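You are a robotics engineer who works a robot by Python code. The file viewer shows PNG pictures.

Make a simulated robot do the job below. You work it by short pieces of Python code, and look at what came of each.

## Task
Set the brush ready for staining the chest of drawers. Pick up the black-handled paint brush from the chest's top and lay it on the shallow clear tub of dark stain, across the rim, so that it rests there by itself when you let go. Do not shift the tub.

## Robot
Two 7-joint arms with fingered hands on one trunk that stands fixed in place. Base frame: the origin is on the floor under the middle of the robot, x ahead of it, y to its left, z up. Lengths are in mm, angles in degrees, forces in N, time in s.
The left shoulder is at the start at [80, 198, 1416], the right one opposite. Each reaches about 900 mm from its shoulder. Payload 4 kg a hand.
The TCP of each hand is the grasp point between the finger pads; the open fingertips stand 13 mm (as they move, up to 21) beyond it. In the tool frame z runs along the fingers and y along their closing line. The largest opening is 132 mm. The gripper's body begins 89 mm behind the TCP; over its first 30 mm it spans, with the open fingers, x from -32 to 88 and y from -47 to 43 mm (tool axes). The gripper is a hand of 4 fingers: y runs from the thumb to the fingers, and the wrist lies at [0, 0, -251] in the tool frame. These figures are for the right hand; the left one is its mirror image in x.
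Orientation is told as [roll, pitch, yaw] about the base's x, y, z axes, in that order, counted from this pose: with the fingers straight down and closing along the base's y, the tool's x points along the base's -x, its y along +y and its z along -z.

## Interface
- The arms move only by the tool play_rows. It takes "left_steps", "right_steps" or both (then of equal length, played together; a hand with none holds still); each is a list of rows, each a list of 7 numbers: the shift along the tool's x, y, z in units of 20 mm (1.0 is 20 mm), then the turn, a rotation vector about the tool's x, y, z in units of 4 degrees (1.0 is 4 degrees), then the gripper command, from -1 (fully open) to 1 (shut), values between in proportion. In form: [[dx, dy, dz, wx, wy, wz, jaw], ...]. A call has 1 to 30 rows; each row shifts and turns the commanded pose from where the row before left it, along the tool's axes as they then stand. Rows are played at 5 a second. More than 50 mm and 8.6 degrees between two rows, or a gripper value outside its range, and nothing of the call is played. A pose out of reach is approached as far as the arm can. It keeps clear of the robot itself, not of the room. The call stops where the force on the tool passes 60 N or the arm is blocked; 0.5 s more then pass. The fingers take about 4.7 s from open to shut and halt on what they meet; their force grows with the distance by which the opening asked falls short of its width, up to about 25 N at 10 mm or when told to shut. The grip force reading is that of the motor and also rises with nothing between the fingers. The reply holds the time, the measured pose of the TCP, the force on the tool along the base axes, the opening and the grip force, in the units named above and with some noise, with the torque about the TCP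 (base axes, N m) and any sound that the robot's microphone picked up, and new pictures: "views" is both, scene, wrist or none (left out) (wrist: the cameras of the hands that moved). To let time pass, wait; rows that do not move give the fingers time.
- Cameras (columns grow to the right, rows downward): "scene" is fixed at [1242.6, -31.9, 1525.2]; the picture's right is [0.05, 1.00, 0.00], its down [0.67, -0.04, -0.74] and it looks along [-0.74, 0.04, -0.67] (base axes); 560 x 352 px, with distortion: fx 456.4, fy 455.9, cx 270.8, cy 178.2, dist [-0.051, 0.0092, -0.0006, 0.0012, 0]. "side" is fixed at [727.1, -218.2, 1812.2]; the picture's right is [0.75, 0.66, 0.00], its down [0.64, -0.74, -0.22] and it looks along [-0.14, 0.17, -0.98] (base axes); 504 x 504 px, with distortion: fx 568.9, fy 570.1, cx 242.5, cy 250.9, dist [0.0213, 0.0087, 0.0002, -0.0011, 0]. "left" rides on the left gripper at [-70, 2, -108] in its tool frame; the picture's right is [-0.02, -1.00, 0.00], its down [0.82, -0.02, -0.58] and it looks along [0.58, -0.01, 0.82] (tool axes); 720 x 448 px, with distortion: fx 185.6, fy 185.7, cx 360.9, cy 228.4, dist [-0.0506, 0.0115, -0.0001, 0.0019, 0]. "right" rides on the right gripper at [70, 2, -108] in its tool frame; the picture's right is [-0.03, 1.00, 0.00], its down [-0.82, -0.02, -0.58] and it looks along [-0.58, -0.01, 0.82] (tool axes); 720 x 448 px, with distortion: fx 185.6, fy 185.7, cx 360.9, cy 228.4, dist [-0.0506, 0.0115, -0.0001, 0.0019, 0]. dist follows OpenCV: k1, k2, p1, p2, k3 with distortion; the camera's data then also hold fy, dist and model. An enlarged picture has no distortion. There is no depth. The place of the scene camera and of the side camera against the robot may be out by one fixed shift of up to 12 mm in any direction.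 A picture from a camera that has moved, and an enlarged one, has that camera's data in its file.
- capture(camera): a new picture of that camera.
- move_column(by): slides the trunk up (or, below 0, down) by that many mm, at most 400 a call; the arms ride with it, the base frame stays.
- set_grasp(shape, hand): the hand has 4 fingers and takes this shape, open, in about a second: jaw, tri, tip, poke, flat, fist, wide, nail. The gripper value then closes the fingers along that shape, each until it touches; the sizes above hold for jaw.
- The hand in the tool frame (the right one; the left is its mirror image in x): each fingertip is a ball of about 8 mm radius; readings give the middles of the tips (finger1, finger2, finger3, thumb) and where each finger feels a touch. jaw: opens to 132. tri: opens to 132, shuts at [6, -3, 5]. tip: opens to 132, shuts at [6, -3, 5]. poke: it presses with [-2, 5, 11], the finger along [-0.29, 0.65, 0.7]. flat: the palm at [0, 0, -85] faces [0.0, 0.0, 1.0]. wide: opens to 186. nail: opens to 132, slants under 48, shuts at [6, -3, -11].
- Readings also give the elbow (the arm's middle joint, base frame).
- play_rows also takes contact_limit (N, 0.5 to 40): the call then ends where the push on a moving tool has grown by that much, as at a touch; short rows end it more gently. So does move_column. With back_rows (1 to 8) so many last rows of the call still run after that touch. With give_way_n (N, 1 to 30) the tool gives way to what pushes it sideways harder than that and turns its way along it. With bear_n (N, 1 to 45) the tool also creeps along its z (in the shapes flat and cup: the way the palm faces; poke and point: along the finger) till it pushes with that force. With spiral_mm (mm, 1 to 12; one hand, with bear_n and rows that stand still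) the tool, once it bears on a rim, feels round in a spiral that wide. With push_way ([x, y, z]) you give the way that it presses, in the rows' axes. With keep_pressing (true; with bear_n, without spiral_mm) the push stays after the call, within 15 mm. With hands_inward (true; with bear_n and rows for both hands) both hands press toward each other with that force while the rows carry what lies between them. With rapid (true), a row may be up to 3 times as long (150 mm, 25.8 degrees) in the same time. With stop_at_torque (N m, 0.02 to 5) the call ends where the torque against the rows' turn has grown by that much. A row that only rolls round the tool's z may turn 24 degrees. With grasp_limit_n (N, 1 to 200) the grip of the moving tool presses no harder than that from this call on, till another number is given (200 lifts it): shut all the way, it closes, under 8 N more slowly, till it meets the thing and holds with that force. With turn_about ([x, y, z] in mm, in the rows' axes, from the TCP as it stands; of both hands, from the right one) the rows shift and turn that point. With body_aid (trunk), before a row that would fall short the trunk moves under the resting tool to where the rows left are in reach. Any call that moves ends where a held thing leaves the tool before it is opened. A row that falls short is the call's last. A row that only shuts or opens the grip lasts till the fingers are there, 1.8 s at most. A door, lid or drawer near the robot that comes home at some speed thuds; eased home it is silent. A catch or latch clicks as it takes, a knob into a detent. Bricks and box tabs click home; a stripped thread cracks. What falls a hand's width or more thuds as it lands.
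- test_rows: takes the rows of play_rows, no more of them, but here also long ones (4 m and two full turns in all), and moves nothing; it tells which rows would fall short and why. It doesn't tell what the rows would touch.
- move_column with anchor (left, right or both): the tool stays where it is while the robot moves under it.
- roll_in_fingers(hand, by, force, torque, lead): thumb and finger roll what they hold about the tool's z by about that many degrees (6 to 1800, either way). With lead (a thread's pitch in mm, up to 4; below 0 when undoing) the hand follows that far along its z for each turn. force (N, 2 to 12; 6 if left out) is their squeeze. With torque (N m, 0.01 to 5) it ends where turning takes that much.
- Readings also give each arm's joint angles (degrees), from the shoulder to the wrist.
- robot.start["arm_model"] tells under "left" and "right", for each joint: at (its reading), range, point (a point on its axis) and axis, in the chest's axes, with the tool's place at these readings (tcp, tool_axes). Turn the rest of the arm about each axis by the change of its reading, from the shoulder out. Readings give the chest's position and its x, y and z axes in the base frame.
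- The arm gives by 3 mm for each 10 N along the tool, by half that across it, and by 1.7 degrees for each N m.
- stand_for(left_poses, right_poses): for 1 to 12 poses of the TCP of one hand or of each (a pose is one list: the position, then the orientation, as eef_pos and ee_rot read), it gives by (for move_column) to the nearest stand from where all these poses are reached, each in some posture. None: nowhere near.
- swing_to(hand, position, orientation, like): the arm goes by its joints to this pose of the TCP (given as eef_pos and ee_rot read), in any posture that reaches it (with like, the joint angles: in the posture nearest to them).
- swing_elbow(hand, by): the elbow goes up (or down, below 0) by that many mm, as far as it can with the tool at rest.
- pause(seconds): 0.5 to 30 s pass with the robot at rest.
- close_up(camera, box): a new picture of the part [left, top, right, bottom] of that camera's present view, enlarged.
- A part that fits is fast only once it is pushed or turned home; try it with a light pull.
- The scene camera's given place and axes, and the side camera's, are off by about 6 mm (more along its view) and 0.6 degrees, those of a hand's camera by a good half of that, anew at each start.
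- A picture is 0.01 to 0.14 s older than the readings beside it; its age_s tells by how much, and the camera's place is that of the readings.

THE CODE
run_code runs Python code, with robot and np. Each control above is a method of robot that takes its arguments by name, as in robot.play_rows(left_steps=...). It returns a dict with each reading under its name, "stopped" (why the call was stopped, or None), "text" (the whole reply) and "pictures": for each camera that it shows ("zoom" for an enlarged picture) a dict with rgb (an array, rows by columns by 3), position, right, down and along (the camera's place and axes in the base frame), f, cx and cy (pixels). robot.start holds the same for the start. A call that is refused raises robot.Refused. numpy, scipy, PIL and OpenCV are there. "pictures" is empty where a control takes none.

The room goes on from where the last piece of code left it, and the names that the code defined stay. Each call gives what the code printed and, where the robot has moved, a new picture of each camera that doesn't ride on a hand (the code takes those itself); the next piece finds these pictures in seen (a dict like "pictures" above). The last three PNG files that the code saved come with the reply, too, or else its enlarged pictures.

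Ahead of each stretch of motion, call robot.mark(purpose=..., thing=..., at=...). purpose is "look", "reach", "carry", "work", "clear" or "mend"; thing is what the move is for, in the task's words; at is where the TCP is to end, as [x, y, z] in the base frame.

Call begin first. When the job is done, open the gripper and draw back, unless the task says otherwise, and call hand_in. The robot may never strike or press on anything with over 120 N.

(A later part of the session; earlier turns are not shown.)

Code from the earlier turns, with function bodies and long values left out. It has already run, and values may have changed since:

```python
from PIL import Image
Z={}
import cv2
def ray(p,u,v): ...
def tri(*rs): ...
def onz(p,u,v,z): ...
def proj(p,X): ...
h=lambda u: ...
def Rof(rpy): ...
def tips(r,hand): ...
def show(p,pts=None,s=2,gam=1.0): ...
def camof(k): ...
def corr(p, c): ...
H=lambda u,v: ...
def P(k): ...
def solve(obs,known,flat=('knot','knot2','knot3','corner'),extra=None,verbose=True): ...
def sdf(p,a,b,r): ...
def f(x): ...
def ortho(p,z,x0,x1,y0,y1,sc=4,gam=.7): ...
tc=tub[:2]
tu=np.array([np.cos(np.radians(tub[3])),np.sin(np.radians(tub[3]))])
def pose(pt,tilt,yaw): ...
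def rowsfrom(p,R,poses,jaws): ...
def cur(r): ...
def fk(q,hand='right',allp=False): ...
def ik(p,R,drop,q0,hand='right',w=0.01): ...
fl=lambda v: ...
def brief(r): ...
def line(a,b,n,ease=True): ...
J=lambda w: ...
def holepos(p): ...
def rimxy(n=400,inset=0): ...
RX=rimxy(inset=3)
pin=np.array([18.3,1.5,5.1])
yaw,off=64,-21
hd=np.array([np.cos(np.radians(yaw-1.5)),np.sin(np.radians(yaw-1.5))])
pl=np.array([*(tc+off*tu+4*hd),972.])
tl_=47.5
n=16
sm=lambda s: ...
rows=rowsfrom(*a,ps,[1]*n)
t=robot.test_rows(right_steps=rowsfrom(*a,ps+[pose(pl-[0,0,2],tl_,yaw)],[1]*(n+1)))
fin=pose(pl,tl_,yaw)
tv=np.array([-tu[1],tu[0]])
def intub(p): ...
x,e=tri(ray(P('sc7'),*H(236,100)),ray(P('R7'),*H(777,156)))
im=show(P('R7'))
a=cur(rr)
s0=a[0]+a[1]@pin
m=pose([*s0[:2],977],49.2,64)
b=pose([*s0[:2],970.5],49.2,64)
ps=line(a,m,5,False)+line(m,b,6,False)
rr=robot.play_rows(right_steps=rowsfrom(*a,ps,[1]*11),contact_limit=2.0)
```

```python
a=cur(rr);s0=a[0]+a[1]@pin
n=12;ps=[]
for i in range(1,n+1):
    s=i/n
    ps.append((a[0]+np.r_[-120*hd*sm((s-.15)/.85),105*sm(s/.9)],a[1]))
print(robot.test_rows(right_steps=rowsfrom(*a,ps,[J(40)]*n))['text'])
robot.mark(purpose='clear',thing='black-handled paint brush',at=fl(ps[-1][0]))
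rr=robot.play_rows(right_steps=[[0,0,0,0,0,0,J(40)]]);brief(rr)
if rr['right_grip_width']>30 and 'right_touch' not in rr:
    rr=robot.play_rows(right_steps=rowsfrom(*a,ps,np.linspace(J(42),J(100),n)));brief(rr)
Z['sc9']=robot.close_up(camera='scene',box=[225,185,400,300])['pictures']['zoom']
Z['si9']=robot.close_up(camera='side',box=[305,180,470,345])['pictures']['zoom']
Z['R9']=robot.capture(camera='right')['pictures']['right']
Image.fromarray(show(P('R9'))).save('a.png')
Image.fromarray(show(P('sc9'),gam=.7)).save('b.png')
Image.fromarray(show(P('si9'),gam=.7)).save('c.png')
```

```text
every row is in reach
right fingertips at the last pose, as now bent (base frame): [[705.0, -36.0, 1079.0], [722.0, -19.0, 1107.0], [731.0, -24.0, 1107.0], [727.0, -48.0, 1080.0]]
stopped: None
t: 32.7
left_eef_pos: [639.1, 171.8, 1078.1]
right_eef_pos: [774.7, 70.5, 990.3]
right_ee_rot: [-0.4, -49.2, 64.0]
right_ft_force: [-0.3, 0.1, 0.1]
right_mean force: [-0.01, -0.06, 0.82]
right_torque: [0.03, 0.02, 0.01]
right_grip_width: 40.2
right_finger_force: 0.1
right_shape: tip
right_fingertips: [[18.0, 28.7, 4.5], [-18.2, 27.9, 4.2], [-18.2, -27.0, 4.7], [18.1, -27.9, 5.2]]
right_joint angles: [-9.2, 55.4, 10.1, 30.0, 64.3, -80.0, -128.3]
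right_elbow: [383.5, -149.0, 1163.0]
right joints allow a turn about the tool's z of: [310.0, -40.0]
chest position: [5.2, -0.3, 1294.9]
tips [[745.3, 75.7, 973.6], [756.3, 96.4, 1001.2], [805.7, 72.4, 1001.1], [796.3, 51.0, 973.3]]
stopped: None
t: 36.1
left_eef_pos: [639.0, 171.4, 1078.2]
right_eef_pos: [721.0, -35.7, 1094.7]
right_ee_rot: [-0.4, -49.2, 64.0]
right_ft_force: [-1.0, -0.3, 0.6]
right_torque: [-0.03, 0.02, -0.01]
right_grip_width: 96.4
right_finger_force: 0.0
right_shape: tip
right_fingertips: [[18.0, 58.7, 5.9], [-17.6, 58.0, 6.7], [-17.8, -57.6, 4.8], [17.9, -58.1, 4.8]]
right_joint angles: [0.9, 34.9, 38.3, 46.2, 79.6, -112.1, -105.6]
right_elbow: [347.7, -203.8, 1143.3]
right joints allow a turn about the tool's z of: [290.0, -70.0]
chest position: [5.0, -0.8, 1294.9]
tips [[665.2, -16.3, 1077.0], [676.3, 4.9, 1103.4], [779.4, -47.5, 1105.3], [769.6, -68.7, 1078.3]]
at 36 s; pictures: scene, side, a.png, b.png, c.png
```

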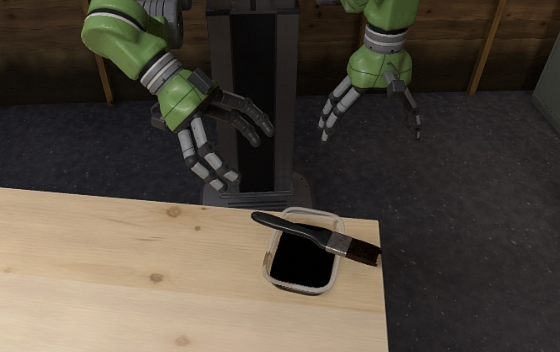

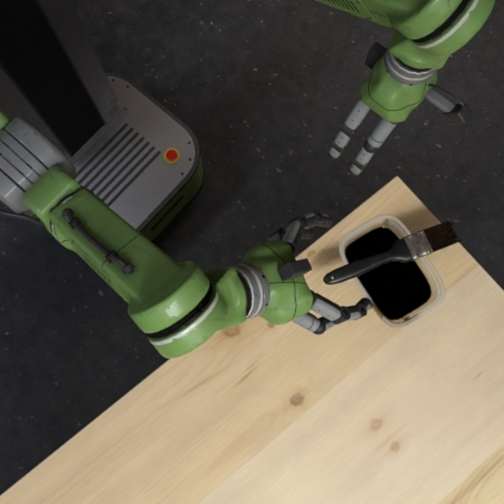

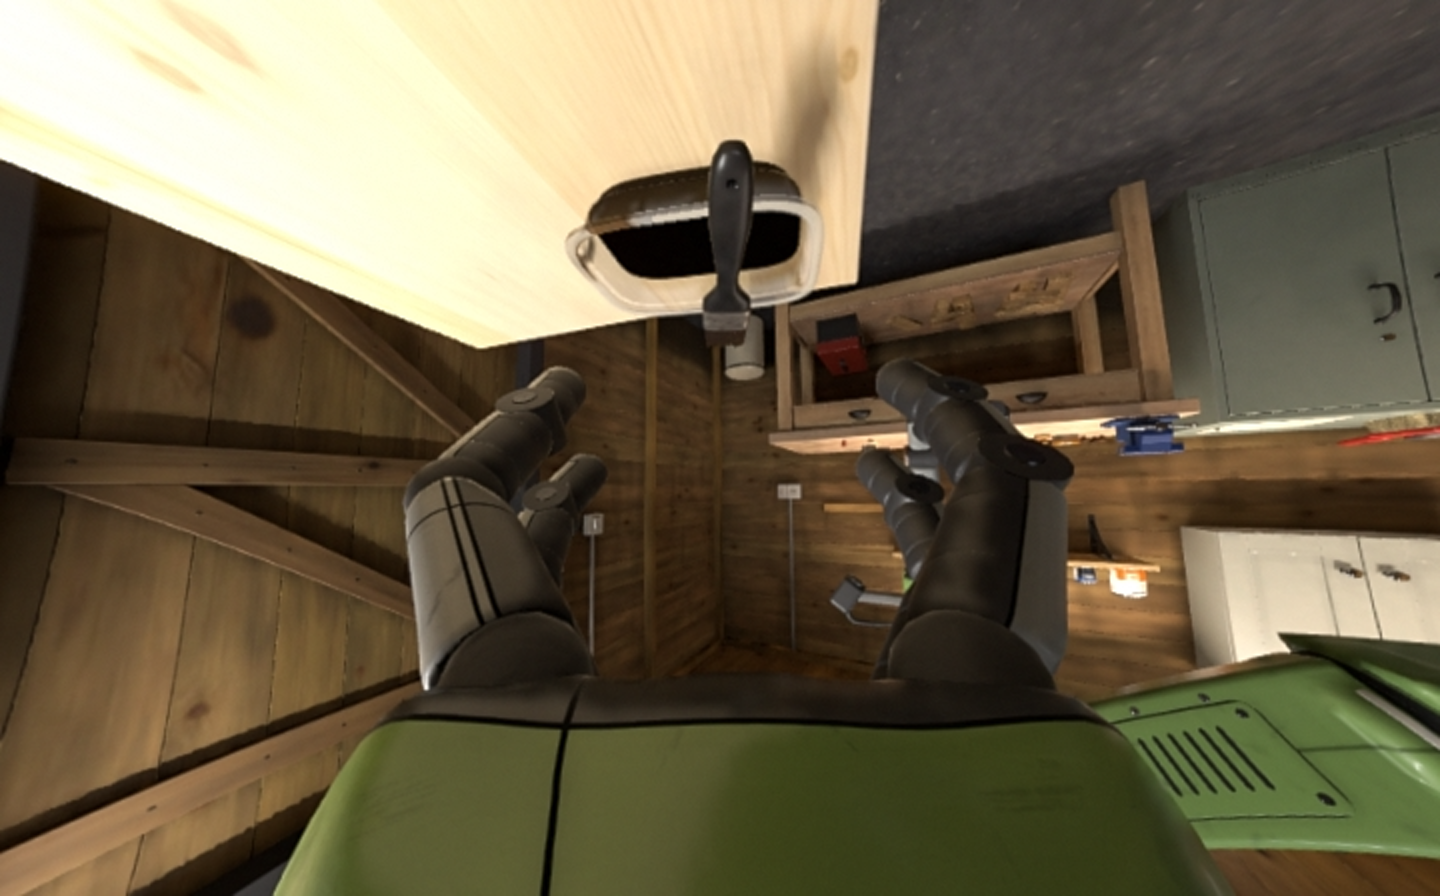

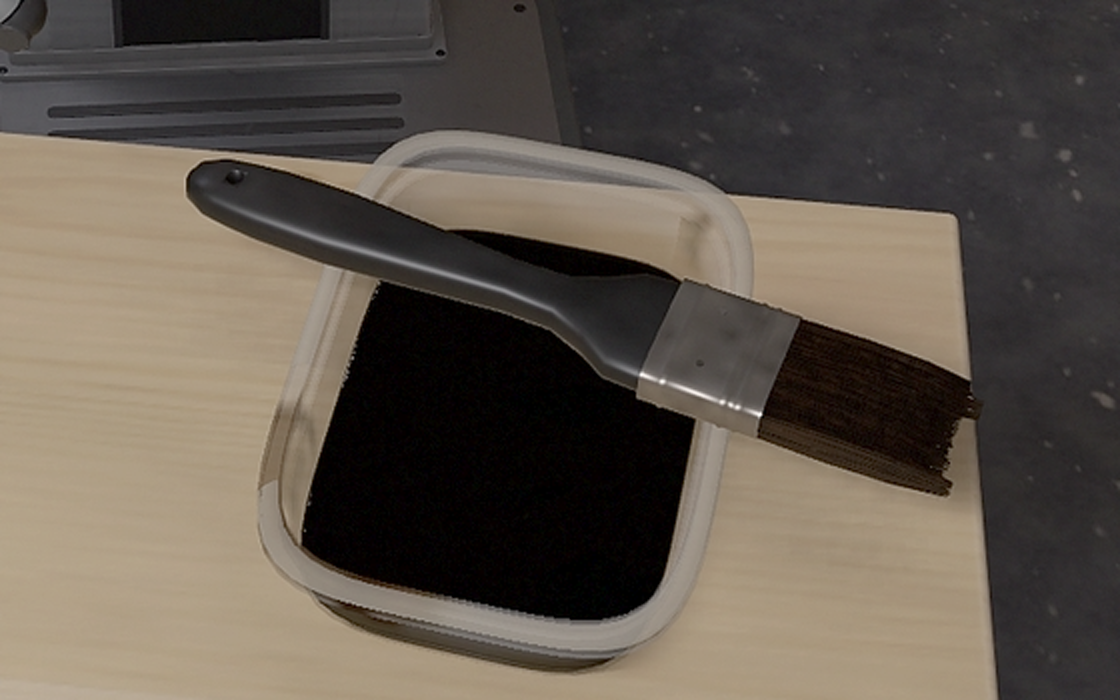

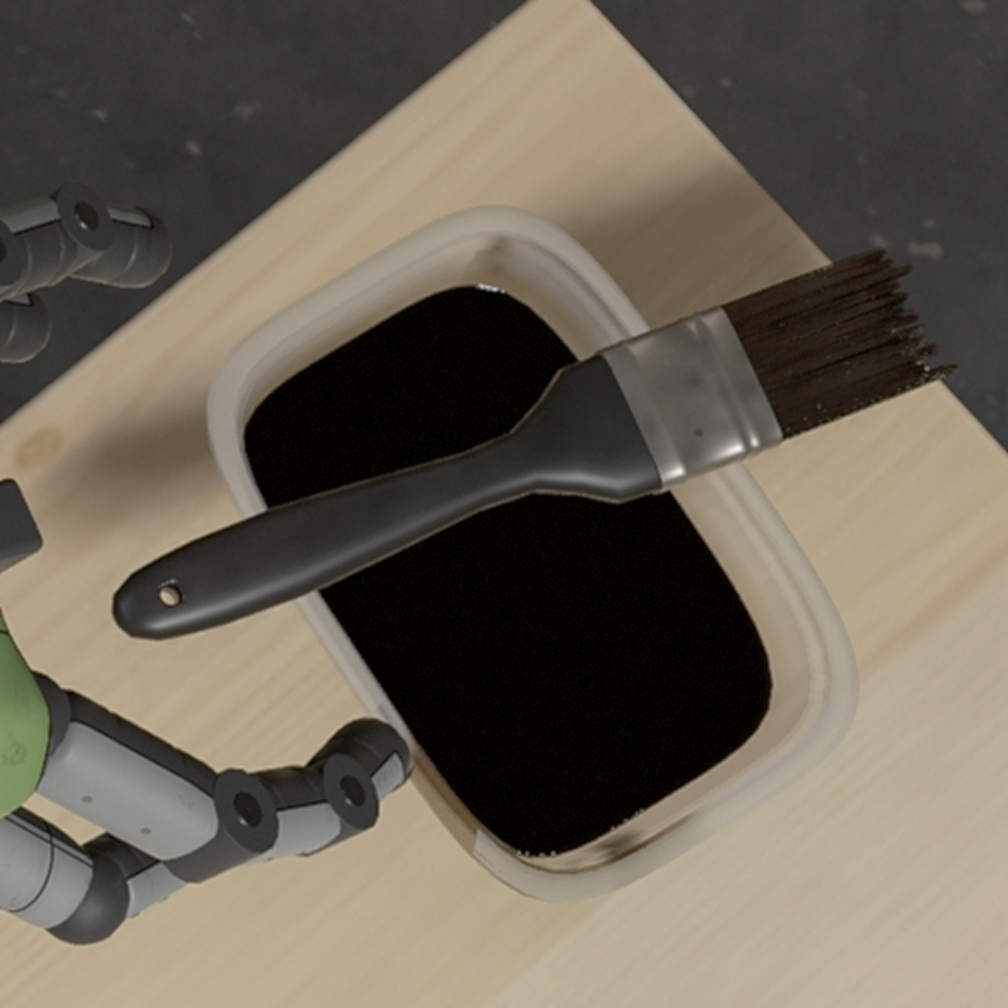

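```python
e=robot.close_up(camera='side',box=[325,200,460,335])['pictures']['zoom']['rgb'];s_=Z['si_t']['rgb']
Image.fromarray(np.hstack([s_,e,((s_.astype(int)+e)//2).astype(np.uint8)])).save('a.png')
print('hole',tri(ray(P('sc9'),*H(236,177)),ray(P('si9'),*H(171,591))),'rivet',tri(ray(P('sc9'),*H(700,363)),ray(P('si9'),*H(698,432))))
```

```text
hole (array([727.8, -15.7, 976.5]), [0.3, 0.3]) rivet (array([800.3,  99.6, 977.2]), [0.3, 0.3])
at 36 s; pictures: a.png
```

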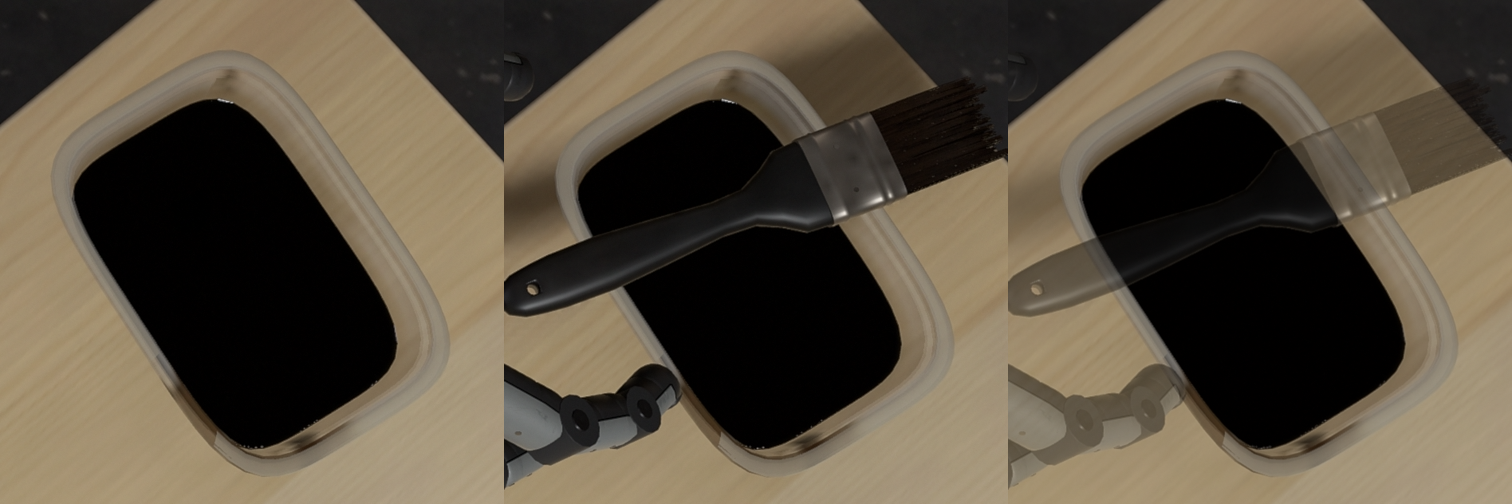

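Request:
hand_in()

```text
Handed in.
```

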